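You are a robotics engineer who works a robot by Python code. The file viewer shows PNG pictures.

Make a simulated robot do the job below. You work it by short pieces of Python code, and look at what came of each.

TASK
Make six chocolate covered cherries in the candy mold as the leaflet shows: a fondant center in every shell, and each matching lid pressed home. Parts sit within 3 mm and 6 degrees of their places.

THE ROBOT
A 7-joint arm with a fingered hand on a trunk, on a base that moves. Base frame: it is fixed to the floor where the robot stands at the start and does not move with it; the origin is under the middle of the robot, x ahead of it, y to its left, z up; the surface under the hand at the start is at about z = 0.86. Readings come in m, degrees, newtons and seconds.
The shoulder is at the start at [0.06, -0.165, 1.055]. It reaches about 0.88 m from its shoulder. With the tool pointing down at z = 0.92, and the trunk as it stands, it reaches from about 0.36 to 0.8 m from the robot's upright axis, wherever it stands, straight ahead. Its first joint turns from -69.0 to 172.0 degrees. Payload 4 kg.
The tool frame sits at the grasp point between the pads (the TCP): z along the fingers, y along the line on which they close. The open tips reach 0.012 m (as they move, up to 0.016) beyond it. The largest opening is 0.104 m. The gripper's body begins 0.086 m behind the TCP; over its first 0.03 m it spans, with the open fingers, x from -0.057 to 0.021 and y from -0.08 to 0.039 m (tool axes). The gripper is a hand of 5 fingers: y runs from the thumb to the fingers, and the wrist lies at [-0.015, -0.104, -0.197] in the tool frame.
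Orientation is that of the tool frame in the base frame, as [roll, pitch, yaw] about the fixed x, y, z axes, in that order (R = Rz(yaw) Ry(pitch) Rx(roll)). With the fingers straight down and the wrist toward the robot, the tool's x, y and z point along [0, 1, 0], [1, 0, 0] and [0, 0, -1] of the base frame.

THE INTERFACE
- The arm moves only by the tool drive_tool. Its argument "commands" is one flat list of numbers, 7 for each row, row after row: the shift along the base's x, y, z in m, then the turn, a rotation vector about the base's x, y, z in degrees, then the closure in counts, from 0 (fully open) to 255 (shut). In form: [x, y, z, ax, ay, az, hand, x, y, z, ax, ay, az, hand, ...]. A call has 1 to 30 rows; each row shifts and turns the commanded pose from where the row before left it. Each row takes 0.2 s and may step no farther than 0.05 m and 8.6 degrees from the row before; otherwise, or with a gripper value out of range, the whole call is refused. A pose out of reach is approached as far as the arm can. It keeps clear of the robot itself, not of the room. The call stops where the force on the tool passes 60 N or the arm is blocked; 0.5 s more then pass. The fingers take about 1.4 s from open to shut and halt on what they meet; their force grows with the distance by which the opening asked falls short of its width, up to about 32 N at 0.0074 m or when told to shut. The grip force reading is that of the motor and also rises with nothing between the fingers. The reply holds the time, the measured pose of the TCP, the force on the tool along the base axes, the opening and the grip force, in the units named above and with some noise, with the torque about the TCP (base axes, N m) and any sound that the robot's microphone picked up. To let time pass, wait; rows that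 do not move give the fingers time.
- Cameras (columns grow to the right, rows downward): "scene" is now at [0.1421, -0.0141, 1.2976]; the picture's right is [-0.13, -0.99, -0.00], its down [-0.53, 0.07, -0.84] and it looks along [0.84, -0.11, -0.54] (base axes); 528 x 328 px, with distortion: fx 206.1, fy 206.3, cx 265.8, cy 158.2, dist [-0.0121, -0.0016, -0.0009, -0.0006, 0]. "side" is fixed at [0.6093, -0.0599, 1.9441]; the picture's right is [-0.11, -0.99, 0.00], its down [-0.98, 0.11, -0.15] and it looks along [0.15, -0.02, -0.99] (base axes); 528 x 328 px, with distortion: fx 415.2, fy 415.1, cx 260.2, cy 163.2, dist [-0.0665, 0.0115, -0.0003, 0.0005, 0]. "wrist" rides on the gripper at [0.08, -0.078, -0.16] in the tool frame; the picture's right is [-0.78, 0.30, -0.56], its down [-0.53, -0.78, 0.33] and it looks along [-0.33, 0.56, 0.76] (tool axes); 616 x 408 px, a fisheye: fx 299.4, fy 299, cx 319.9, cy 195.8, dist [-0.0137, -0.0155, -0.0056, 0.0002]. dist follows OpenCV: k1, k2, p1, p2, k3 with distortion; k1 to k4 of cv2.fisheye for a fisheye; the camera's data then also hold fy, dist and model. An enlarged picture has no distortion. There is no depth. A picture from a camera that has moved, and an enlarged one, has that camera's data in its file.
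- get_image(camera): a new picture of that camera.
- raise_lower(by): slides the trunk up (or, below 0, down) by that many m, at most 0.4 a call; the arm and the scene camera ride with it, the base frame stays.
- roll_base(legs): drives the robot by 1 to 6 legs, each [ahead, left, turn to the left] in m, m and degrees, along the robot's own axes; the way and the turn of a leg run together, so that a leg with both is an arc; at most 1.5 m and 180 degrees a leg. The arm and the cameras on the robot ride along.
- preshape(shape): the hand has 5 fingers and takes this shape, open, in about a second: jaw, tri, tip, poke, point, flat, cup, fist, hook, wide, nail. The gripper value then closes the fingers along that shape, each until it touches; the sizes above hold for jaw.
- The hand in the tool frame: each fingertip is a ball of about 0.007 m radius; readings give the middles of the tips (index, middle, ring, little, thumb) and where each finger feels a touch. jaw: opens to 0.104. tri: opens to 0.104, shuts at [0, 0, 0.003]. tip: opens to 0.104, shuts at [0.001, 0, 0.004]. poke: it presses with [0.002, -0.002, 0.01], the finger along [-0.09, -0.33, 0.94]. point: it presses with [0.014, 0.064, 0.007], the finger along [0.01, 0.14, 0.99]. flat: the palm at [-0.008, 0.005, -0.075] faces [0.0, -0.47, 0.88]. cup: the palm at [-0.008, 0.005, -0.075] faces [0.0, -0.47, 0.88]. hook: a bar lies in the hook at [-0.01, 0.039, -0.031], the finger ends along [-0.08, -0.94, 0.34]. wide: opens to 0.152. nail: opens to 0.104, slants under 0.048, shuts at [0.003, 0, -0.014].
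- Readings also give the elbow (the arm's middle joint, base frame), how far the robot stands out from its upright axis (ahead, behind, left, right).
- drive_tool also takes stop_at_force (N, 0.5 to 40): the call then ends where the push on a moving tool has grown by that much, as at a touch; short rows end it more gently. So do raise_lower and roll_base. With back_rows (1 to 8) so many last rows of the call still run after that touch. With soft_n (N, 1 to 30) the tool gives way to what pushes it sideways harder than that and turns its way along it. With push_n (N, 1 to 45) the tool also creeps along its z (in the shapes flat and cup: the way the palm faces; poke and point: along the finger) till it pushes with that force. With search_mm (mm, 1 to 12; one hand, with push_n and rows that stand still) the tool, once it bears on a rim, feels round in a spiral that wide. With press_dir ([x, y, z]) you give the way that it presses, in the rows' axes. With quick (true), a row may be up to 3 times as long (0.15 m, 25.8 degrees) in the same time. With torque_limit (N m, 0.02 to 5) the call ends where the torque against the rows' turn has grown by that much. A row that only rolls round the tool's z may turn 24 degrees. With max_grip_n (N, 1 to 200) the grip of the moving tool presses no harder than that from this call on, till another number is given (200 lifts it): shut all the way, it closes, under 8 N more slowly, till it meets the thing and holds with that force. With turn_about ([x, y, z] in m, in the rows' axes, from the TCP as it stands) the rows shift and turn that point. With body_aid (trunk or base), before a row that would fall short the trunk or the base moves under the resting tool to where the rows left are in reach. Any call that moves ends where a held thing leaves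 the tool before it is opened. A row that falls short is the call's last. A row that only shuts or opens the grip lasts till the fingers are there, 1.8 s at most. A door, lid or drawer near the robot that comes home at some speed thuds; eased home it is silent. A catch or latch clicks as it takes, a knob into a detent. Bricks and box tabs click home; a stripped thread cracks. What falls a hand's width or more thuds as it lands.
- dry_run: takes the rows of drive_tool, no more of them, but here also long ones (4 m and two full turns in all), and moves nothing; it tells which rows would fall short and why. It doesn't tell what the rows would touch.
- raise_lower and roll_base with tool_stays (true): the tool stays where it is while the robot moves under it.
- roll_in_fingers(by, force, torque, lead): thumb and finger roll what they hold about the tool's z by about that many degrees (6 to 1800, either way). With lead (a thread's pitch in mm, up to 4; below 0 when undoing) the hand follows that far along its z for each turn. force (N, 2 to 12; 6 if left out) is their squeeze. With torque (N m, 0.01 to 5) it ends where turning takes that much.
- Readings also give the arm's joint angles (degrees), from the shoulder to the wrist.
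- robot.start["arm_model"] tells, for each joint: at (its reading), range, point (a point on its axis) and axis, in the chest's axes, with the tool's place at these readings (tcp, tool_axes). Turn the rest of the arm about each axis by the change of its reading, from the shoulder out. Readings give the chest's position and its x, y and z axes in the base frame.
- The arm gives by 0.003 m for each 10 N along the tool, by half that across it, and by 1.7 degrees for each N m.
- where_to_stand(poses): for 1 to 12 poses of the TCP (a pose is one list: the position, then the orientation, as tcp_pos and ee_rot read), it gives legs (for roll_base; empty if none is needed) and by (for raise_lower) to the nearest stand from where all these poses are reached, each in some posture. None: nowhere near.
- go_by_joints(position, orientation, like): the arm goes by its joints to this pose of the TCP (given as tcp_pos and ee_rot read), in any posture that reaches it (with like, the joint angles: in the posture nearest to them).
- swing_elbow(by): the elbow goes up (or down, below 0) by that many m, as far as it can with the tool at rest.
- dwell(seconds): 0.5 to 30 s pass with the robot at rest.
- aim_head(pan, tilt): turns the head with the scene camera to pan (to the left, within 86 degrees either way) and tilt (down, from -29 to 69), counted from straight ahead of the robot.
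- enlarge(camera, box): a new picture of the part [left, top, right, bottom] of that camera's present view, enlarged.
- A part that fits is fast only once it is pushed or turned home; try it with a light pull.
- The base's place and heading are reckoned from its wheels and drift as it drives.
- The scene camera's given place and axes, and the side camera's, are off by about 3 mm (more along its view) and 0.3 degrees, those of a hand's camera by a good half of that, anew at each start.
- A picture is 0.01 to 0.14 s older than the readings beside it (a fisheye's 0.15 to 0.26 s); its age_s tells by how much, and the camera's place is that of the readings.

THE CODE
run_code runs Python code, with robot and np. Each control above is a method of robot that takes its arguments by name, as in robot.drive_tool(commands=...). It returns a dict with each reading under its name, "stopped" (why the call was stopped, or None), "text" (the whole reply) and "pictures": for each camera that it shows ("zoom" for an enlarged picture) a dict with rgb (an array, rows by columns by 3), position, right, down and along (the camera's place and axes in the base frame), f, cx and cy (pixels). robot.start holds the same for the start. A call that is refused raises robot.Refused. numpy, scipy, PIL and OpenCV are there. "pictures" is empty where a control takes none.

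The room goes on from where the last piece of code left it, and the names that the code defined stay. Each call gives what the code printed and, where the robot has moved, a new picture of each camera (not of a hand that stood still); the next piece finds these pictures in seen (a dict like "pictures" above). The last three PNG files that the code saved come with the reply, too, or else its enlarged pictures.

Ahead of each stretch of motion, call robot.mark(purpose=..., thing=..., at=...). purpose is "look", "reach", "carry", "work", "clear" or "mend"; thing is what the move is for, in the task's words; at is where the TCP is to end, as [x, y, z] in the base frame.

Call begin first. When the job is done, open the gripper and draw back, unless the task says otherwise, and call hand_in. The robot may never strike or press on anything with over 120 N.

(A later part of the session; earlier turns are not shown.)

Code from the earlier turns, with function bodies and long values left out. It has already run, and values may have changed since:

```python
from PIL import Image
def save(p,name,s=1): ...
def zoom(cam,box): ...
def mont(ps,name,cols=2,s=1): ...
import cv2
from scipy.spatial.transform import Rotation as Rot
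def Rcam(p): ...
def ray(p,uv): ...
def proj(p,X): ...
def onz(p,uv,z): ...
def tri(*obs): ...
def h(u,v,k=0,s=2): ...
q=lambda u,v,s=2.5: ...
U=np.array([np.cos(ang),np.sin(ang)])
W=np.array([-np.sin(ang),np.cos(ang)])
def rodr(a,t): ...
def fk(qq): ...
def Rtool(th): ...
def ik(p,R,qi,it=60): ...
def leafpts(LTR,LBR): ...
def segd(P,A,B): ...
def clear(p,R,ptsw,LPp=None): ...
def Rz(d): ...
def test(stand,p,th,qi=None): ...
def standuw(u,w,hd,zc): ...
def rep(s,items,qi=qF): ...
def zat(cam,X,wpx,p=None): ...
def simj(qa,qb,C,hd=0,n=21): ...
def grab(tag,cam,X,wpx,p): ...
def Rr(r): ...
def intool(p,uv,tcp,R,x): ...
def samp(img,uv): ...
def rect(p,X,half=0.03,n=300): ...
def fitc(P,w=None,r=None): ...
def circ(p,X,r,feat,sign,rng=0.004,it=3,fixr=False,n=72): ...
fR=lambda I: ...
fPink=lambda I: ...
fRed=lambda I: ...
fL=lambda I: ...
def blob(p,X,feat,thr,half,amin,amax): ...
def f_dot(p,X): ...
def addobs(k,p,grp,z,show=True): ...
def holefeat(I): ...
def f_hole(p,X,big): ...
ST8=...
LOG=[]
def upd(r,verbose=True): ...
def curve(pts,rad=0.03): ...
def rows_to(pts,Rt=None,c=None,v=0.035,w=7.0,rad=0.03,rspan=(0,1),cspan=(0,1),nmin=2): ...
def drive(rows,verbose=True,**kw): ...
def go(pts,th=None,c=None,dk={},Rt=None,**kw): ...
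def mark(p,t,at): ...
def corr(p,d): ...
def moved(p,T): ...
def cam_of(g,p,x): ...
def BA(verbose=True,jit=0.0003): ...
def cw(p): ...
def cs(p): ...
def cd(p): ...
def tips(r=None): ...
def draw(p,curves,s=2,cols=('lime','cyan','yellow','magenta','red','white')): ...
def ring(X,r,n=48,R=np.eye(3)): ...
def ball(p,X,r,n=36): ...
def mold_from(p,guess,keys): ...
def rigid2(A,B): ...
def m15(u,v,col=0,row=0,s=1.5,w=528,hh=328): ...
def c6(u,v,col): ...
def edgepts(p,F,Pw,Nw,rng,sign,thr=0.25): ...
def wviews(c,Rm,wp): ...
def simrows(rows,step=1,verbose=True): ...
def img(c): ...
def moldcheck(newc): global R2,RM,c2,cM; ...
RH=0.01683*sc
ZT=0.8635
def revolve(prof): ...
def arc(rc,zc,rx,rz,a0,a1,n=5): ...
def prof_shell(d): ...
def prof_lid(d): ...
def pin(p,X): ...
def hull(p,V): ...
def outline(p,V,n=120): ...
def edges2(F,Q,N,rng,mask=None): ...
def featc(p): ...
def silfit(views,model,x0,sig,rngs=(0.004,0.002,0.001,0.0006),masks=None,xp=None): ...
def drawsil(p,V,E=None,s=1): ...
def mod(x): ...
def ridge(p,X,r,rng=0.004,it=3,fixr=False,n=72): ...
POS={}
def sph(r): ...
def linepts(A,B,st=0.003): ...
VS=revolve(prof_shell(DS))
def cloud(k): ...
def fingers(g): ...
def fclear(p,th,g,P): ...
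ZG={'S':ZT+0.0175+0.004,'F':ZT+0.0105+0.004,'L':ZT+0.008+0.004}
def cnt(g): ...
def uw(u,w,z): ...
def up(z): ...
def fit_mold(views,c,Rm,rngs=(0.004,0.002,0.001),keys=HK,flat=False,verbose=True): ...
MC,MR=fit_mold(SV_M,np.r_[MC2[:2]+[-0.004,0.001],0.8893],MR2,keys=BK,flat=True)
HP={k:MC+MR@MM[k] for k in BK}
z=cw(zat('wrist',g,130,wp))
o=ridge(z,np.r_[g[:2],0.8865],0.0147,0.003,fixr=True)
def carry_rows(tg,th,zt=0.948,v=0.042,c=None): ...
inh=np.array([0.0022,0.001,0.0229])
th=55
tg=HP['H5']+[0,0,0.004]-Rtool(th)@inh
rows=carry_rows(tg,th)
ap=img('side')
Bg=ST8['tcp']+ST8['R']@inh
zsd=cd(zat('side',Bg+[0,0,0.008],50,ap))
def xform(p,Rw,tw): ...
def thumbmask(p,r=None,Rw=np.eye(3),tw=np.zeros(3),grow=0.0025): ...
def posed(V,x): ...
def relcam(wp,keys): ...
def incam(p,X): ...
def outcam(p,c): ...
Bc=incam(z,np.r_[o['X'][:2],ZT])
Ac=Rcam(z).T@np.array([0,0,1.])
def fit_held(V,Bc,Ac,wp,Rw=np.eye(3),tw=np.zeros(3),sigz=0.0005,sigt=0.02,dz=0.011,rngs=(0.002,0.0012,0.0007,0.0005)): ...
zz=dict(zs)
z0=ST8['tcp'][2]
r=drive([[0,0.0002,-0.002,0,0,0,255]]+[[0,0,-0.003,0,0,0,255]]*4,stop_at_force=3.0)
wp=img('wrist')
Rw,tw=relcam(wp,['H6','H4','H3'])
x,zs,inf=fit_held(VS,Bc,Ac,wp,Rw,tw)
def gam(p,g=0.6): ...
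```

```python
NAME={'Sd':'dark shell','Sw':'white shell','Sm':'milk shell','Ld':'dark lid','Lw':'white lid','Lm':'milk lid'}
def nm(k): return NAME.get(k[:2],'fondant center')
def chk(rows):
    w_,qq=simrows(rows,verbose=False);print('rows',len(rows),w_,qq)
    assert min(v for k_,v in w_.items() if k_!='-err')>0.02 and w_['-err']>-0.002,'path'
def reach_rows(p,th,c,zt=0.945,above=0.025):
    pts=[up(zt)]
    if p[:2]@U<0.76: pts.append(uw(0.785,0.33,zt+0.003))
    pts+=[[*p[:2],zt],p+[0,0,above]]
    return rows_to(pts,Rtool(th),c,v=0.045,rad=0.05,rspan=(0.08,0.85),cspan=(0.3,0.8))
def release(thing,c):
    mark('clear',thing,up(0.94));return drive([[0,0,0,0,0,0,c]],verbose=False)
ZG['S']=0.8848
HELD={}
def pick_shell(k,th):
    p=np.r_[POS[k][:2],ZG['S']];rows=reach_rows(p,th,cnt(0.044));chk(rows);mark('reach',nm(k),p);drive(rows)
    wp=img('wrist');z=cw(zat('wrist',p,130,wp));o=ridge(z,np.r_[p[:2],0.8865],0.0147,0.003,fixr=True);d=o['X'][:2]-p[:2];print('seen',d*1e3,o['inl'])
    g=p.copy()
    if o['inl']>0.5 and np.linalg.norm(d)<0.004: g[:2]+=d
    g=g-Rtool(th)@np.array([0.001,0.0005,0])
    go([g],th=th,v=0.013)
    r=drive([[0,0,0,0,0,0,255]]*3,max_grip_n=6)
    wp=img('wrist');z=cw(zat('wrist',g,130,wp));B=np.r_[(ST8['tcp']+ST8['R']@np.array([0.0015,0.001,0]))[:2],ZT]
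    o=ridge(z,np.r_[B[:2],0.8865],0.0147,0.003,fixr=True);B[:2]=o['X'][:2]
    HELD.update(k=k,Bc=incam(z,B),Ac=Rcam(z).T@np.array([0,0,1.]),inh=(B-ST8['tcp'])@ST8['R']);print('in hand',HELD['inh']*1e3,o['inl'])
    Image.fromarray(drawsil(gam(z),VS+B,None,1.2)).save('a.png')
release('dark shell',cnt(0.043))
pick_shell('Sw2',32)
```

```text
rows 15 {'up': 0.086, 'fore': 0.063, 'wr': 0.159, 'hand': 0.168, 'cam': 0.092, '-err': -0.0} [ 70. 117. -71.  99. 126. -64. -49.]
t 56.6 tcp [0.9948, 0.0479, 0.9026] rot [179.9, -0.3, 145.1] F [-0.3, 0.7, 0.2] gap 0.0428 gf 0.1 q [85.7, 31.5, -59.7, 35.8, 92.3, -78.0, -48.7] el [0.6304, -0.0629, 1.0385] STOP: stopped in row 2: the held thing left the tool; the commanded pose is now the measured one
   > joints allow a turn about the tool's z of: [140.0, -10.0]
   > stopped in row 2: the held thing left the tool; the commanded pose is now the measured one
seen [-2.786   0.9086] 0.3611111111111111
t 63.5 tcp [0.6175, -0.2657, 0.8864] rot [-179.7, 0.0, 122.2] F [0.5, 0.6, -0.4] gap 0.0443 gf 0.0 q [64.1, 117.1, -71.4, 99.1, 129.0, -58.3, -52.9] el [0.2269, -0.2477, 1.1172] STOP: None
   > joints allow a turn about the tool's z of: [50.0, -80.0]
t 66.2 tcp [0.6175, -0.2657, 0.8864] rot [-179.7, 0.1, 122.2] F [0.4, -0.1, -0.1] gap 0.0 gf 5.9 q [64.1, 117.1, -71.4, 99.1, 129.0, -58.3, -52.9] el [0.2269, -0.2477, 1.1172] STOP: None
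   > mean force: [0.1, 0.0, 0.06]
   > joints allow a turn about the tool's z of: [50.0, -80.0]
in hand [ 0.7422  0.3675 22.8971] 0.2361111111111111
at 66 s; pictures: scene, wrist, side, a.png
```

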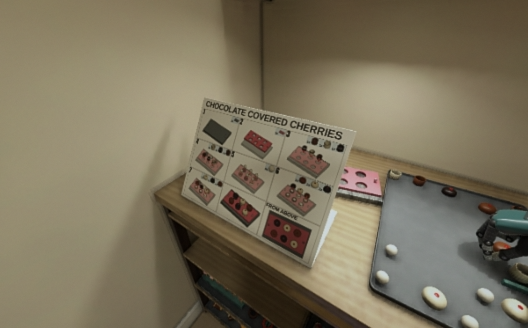

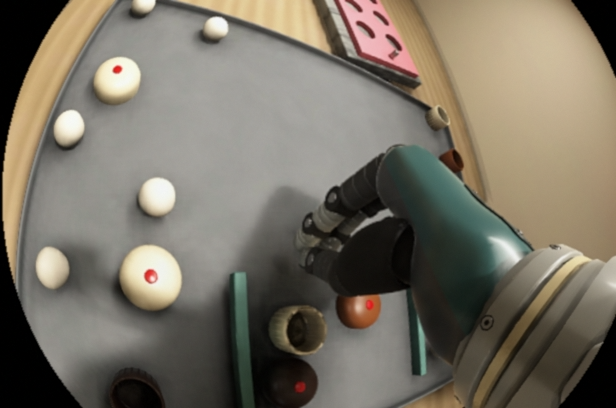

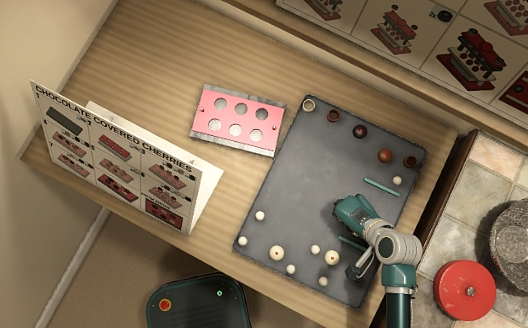

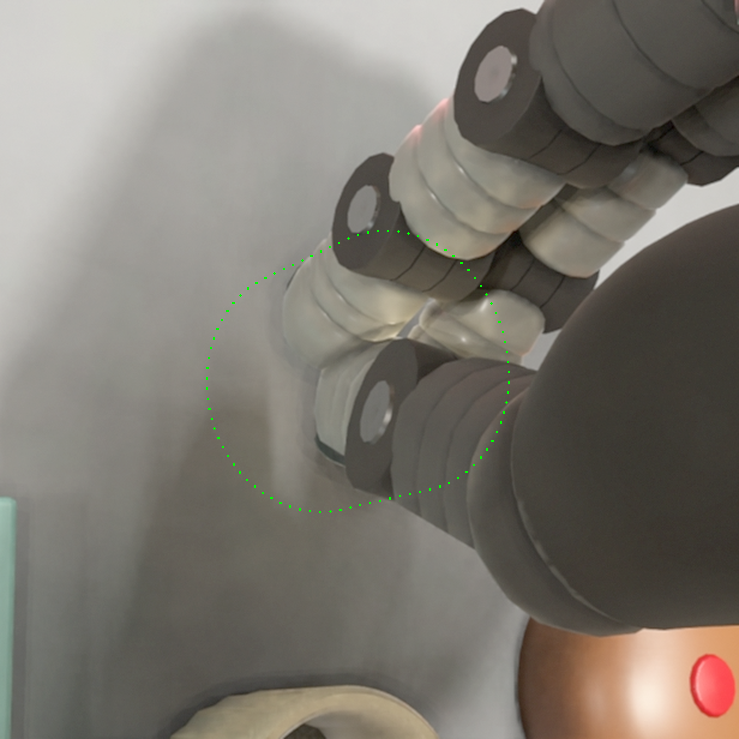

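```python
ap=img('side');bp=img('scene');wp=img('wrist')
z=zoom('side',[170,60,440,320]);save(z,'a.png',2.6);ZA=z
z=zoom('scene',[330,150,528,328]);save(z,'b.png',2.4);ZB=z
save(wp,'c.png',2)
for L in LOG[-4:]: print(L['text'],'\n--')
```

```text
time: 55.8
tcp_pos: [0.9956, 0.0474, 0.903]
ee_rot: [179.9, -0.3, 145.1]
force: [0.5, 0.1, 1.9]
mean force: [0.23, 0.24, 1.99]
ft_torque: [-0.02, 0.03, -0.03]
finger_gap: 0.0467
gripper_force: 5.2
shape: tri
fingertips: [[0.0082, 0.03, 0.0042], [-0.0085, 0.0287, 0.0029], [-0.025, -0.0087, -0.0574], [-0.0374, -0.0074, -0.0629], [-0.0003, -0.0328, 0.0022]]
touch: [[0.0116, 0.0309, 0.0126], -, -, -, [0.0036, -0.0374, 0.0119]]
joint angles: [85.6, 31.7, -60.1, 36.0, 92.7, -77.8, -48.7]
elbow: [0.6302, -0.0595, 1.0412]
joints allow a turn about the tool's z of: [140.0, -10.0]
trunk travel left (down, up): [-0.547, 0.363]
robot x, y, heading: [0.2408, 0.2305, 5.7]
stands out: [0.795, 0.24, 0.24, 0.408]
chest position: [0.2451, 0.2271, 1.0527]
chest axes: [[0.9949, 0.1005, -0.0032], [-0.1005, 0.9949, 0.0028], [0.0035, -0.0024, 1.0]]
head pan, tilt: [-7.5, 32.4] 
--
time: 56.6
tcp_pos: [0.9948, 0.0479, 0.9026]
ee_rot: [179.9, -0.3, 145.1]
force: [-0.3, 0.7, 0.2]
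ft_torque: [-0.04, -0.03, -0.03]
finger_gap: 0.0428
gripper_force: 0.1
shape: tri
fingertips: [[0.0077, 0.0275, 0.004], [-0.0085, 0.0287, 0.0029], [-0.0252, -0.0068, -0.0557], [-0.0363, -0.0081, -0.0619], [0.0005, -0.0293, 0.0033]]
joint angles: [85.7, 31.5, -59.7, 35.8, 92.3, -78.0, -48.7]
elbow: [0.6304, -0.0629, 1.0385]
joints allow a turn about the tool's z of: [140.0, -10.0]
trunk travel left (down, up): [-0.548, 0.362]
robot x, y, heading: [0.2408, 0.2305, 5.7]
stands out: [0.795, 0.24, 0.24, 0.408]
chest position: [0.2456, 0.2269, 1.0527]
chest axes: [[0.9949, 0.1006, -0.0037], [-0.1006, 0.9949, 0.003], [0.004, -0.0026, 1.0]]
head pan, tilt: [-7.5, 32.4]
stopped in row 2: the held thing left the tool; the commanded pose is now the measured one 
--
time: 63.5
tcp_pos: [0.6175, -0.2657, 0.8864]
ee_rot: [-179.7, 0.0, 122.2]
force: [0.5, 0.6, -0.4]
ft_torque: [-0.03, -0.01, -0.03]
finger_gap: 0.0443
gripper_force: 0.0
shape: tri
fingertips: [[0.0092, 0.0288, 0.0036], [-0.0095, 0.0287, 0.0041], [-0.0252, -0.0068, -0.0557], [-0.0363, -0.0081, -0.0619], [0.0, -0.0297, 0.0028]]
joint angles: [64.1, 117.1, -71.4, 99.1, 129.0, -58.3, -52.9]
elbow: [0.2269, -0.2477, 1.1172]
joints allow a turn about the tool's z of: [50.0, -80.0]
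trunk travel left (down, up): [-0.548, 0.362]
robot x, y, heading: [0.2408, 0.2305, 5.7]
stands out: [0.39, 0.24, 0.24, 0.65]
chest position: [0.2421, 0.2269, 1.0545]
chest axes: [[0.9949, 0.1006, -0.0003], [-0.1006, 0.9949, 0.0044], [0.0007, -0.0044, 1.0]]
head pan, tilt: [-7.5, 32.4] 
--
time: 66.2
tcp_pos: [0.6175, -0.2657, 0.8864]
ee_rot: [-179.7, 0.1, 122.2]
force: [0.4, -0.1, -0.1]
mean force: [0.1, 0.0, 0.06]
ft_torque: [-0.03, 0.01, 0.01]
finger_gap: 0.0
gripper_force: 5.9
shape: tri
fingertips: [[0.0092, 0.0028, 0.0038], [-0.0089, 0.0035, 0.003], [-0.0255, -0.0074, -0.0591], [-0.0365, -0.0082, -0.0663], [-0.0011, -0.0044, 0.0028]]
joint angles: [64.1, 117.1, -71.4, 99.1, 129.0, -58.3, -52.9]
elbow: [0.2269, -0.2477, 1.1172]
joints allow a turn about the tool's z of: [50.0, -80.0]
trunk travel left (down, up): [-0.548, 0.362]
robot x, y, heading: [0.2408, 0.2305, 5.7]
stands out: [0.376, 0.24, 0.24, 0.65]
chest position: [0.242, 0.2269, 1.0545]
chest axes: [[0.9949, 0.1006, -0.0002], [-0.1006, 0.9949, 0.0044], [0.0007, -0.0044, 1.0]]
head pan, tilt: [-7.5, 32.4] 
--
at 66 s; pictures: a.png, b.png, c.png
```

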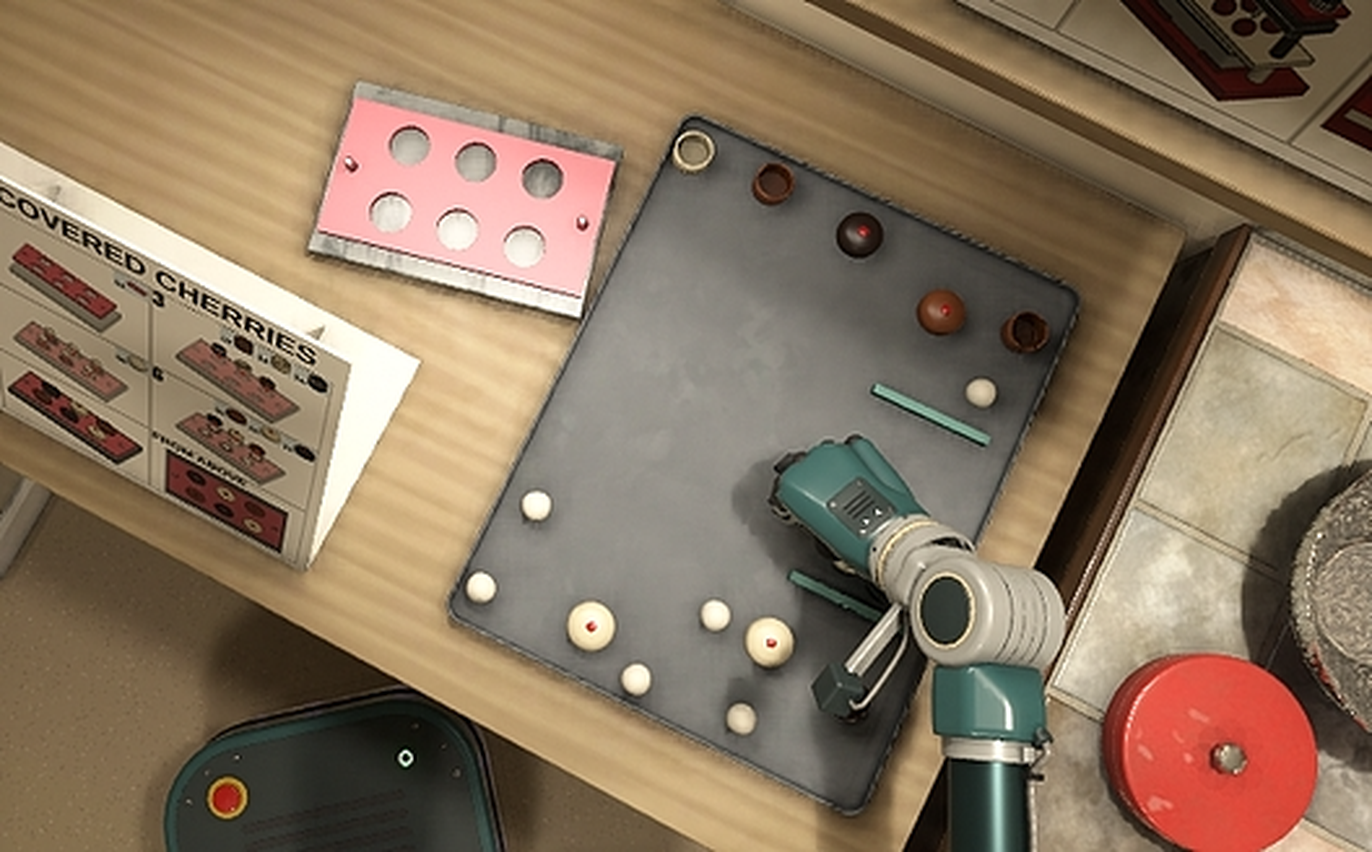

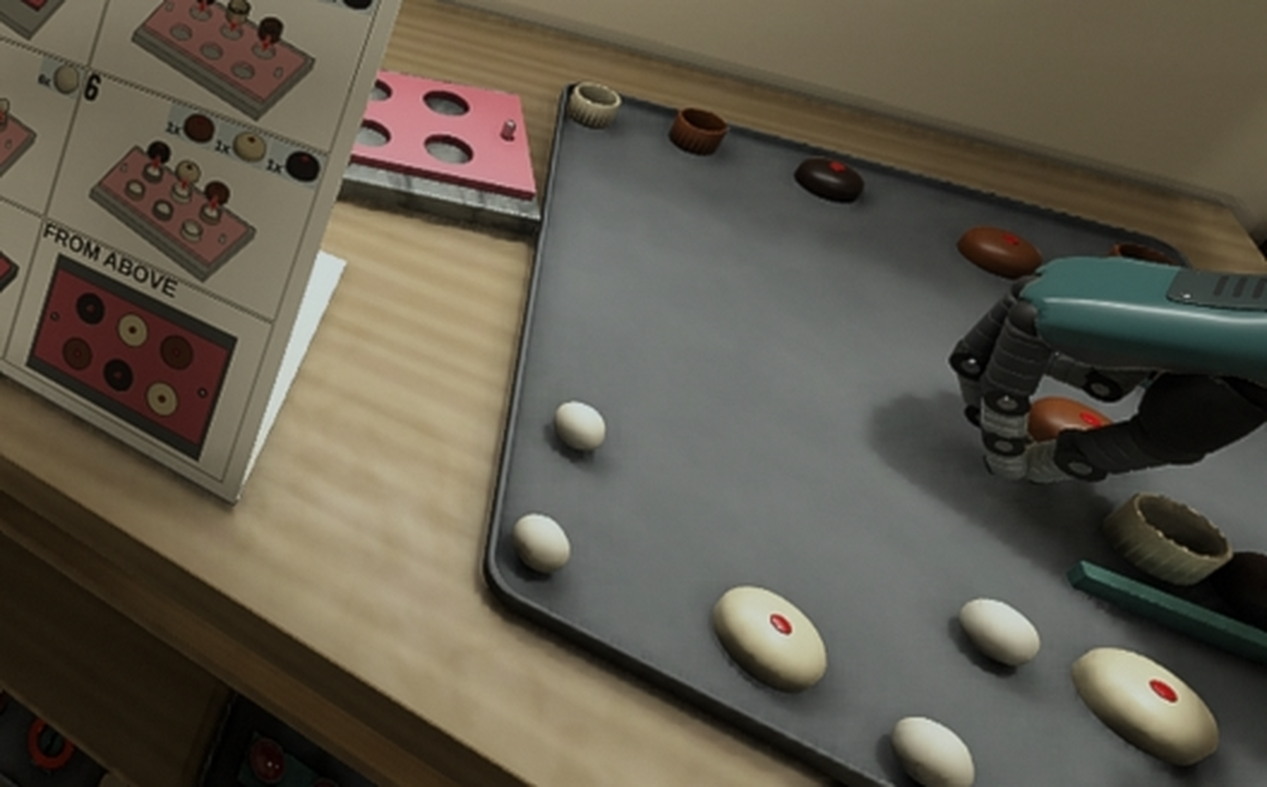

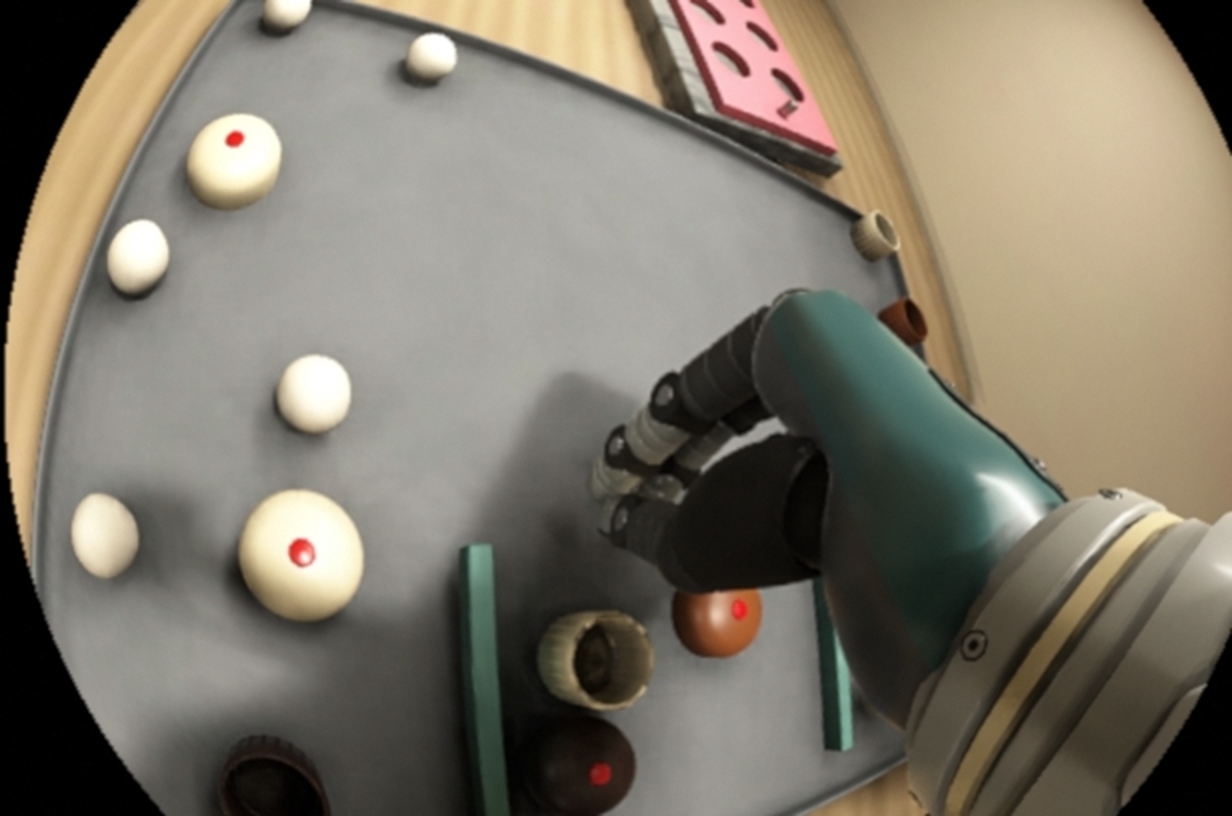

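```python
z=zoom('side',[0,0,264,164]);z2=zoom('side',[0,164,264,328]);z3=zoom('side',[264,0,528,164]);z4=zoom('side',[264,164,528,328])
mont([gam(z,.8),gam(z3,.8),gam(z2,.8),gam(z4,.8)],'a.png',2,1.7)
z=zoom('wrist',[240,260,440,408]);save(gam(z),'b.png',2)
z=zoom('scene',[460,200,528,320]);save(gam(z),'c.png',2.4)
```

```text
at 66 s; pictures: a.png, b.png, c.png
```

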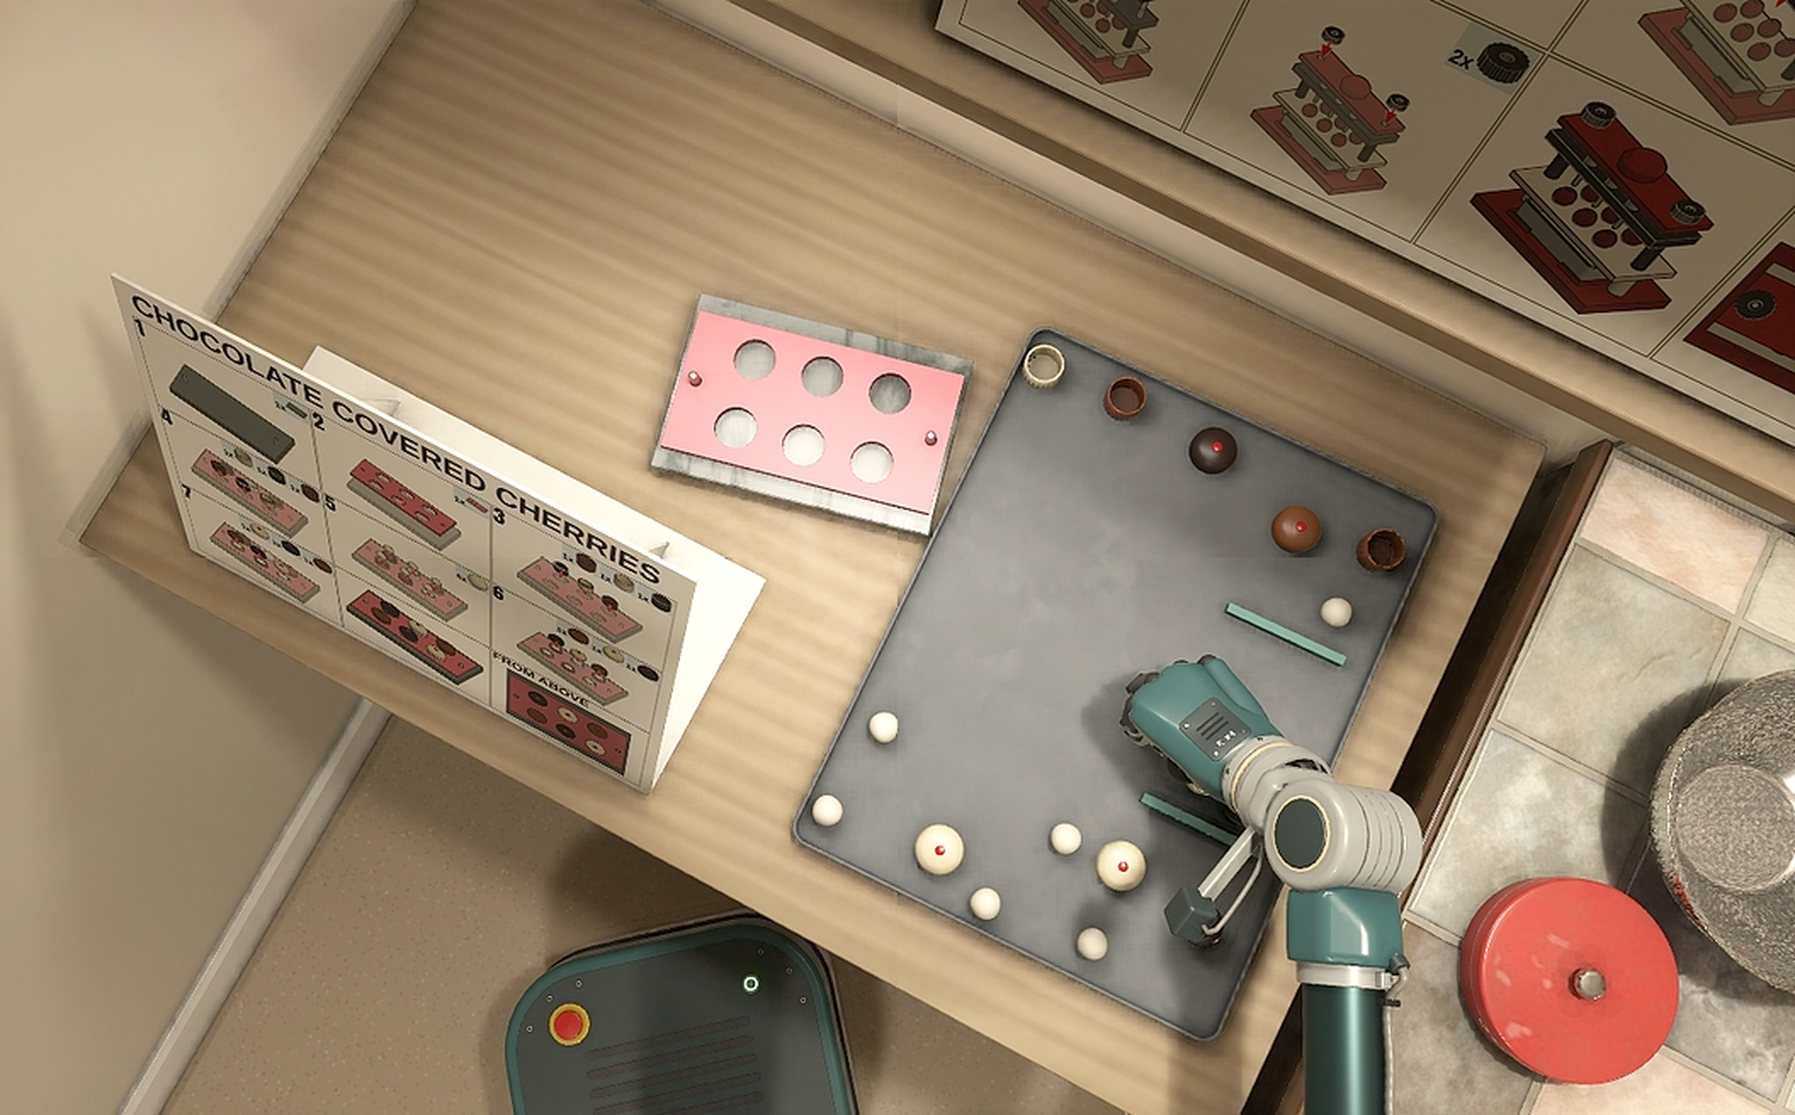

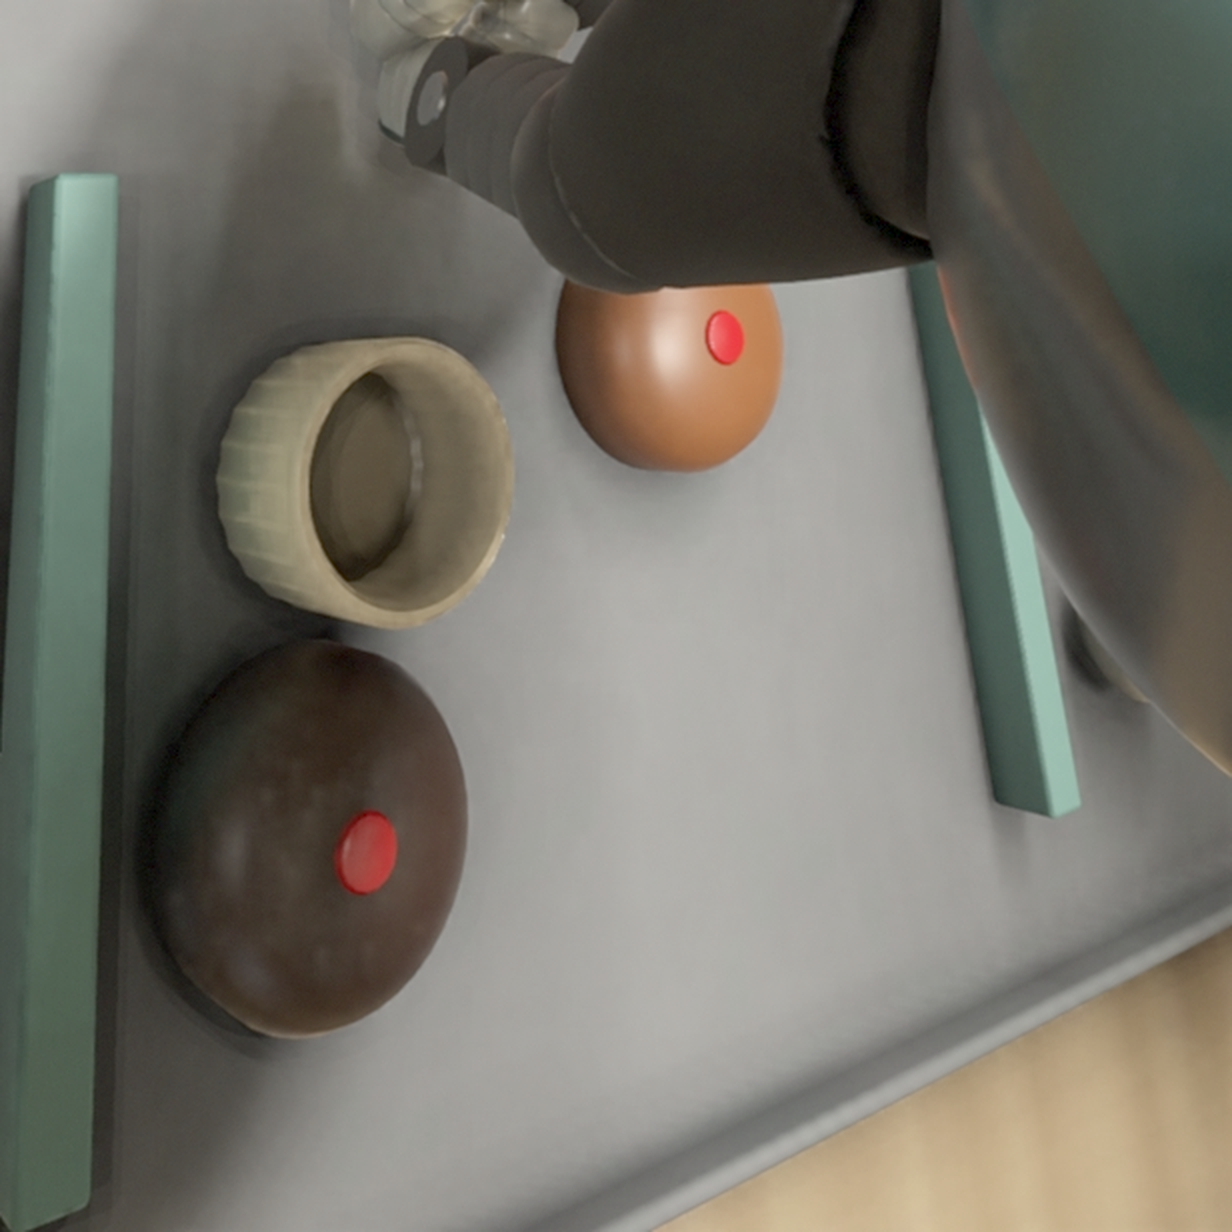

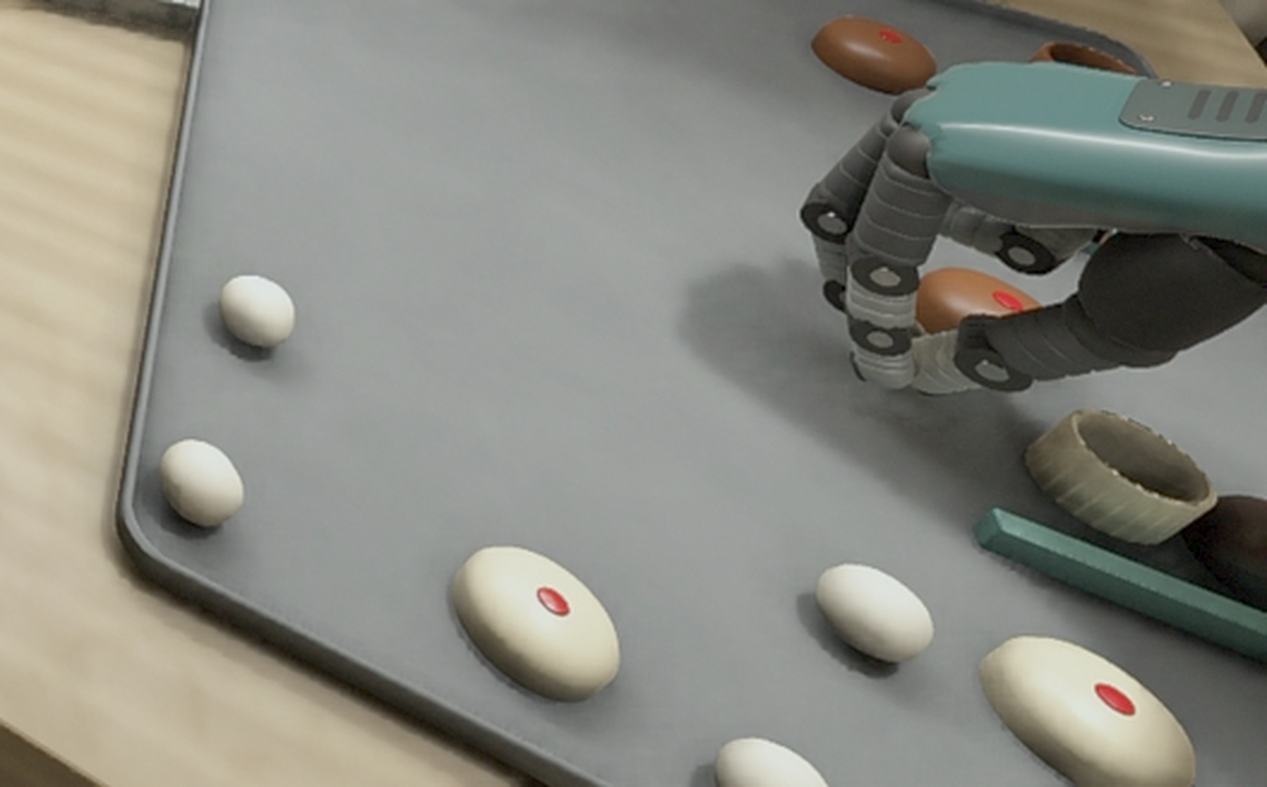

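```python
z=zoom('wrist',[150,0,420,60]);save(gam(z,.8),'a.png',2)
z=zoom('wrist',[0,100,100,408]);save(gam(z,.6),'b.png',2)
z=zoom('scene',[100,200,420,328]);save(gam(z,.5),'c.png',2.6)
```

```text
at 66 s; pictures: a.png, b.png, c.png
```

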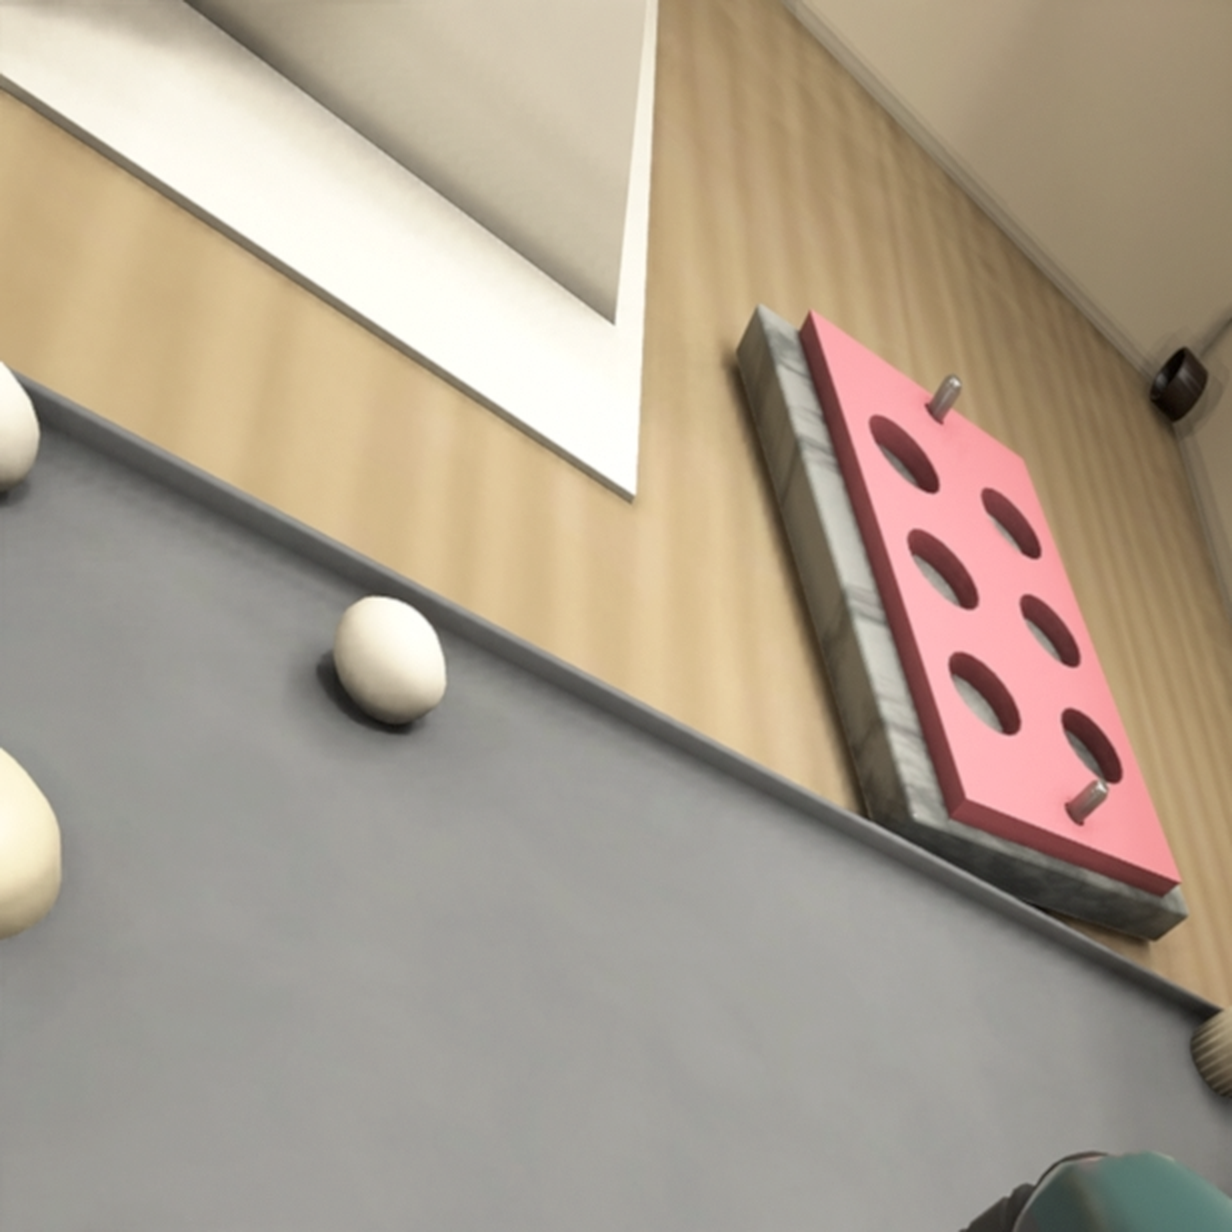

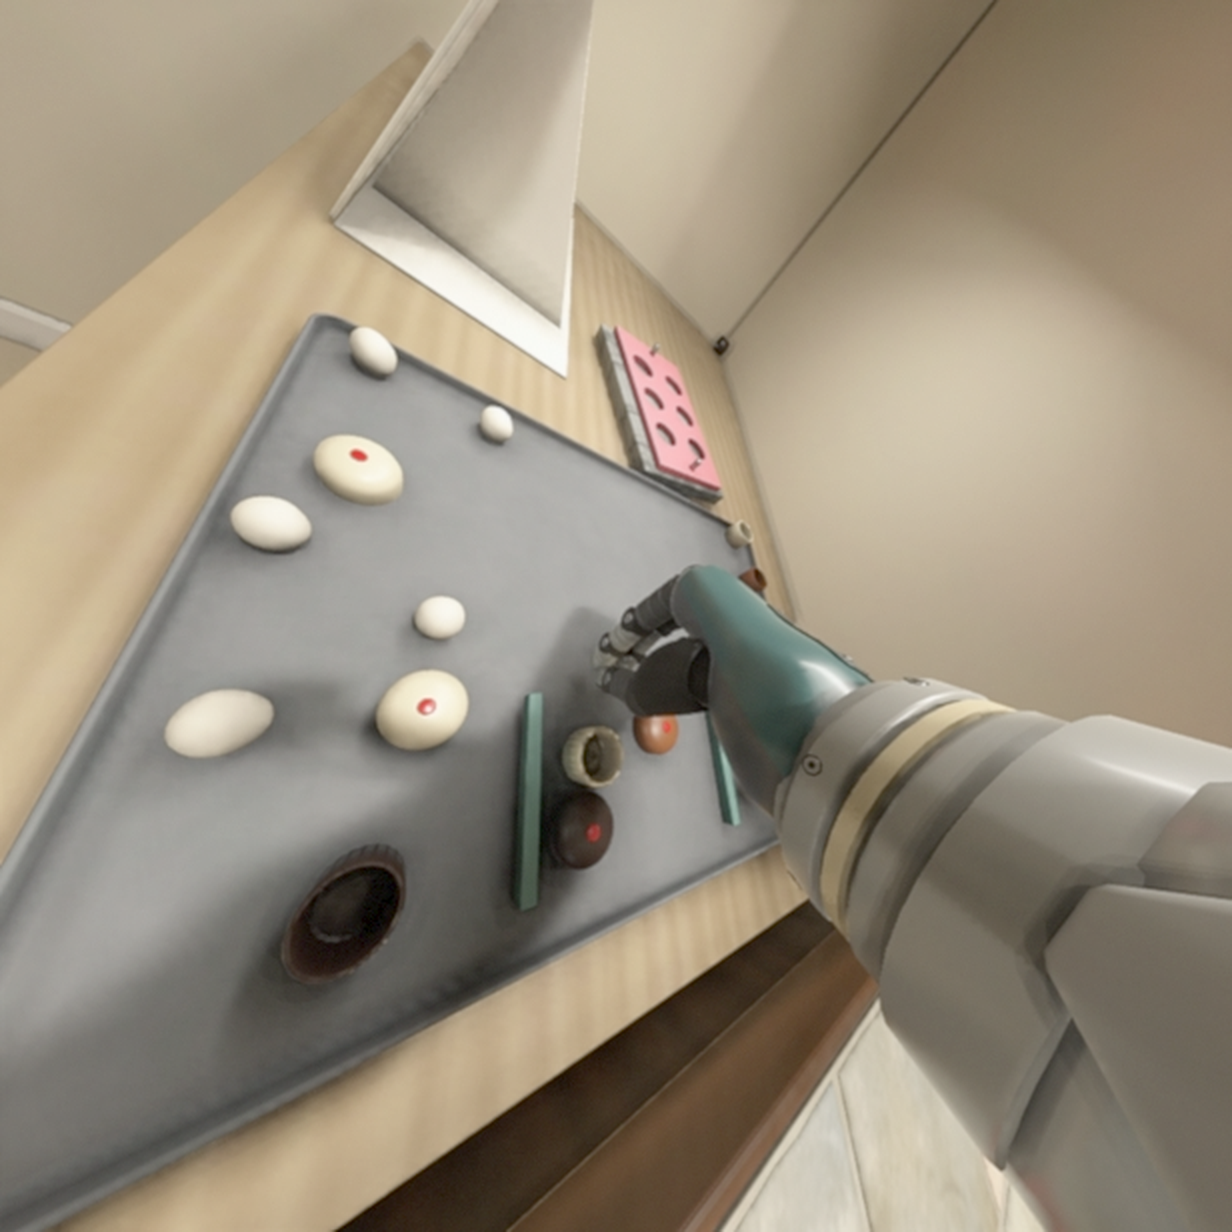

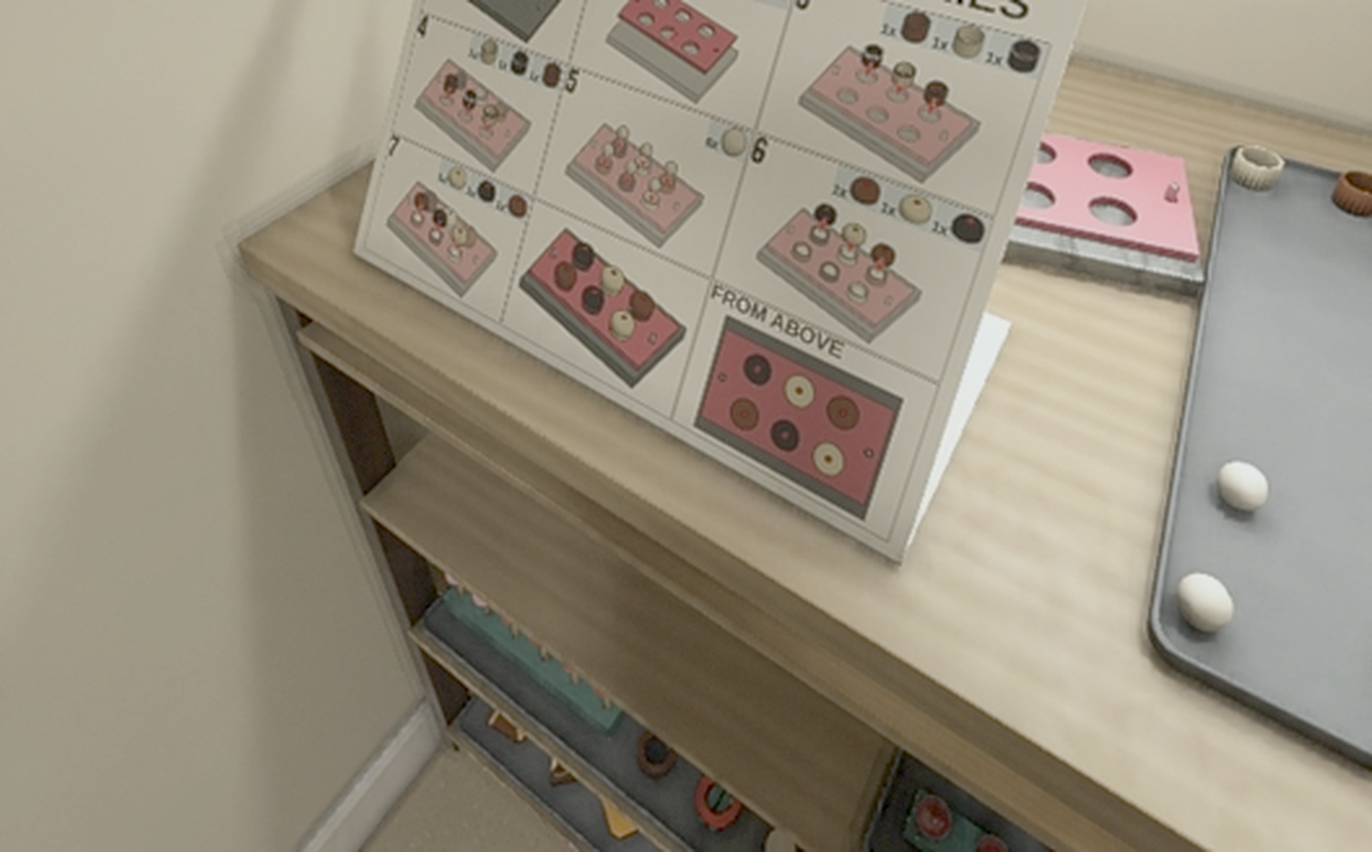

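```python
za=zoom('wrist',[150,0,420,60]);print({k:v for k,v in za.items() if k!='rgb'})
X=onz(cw(za),h(1179,384),0.876);print(X,X[:2]@U,X[:2]@W)
print(proj(cd(ap),X),proj(cw(wp),X),proj(cs(bp),X))
z1=zoom('side',[80,0,200,4]);save(gam(z1,.8),'a.png',2)
z2=zoom('wrist',[330,0,480,4]);save(gam(z2,.8),'b.png',2)
```

```text
{'position': array([ 0.5087, -0.2392,  1.0476]), 'right': array([ 0.6668, -0.4963,  0.5559]), 'down': array([-0.3729, -0.8681, -0.3277]), 'along': array([ 0.6452,  0.0111, -0.7639]), 'f': 503.8, 'cx': 404.5, 'cy': 665.6, 'age_s': 0.181}
[1.3466 0.2009 0.876 ] 0.992742458883005 0.9317604791830625
[141.1214 -21.3307] [404.4655 -20.8054] [266.6578 124.4271]
at 66 s; pictures: a.png, b.png
```

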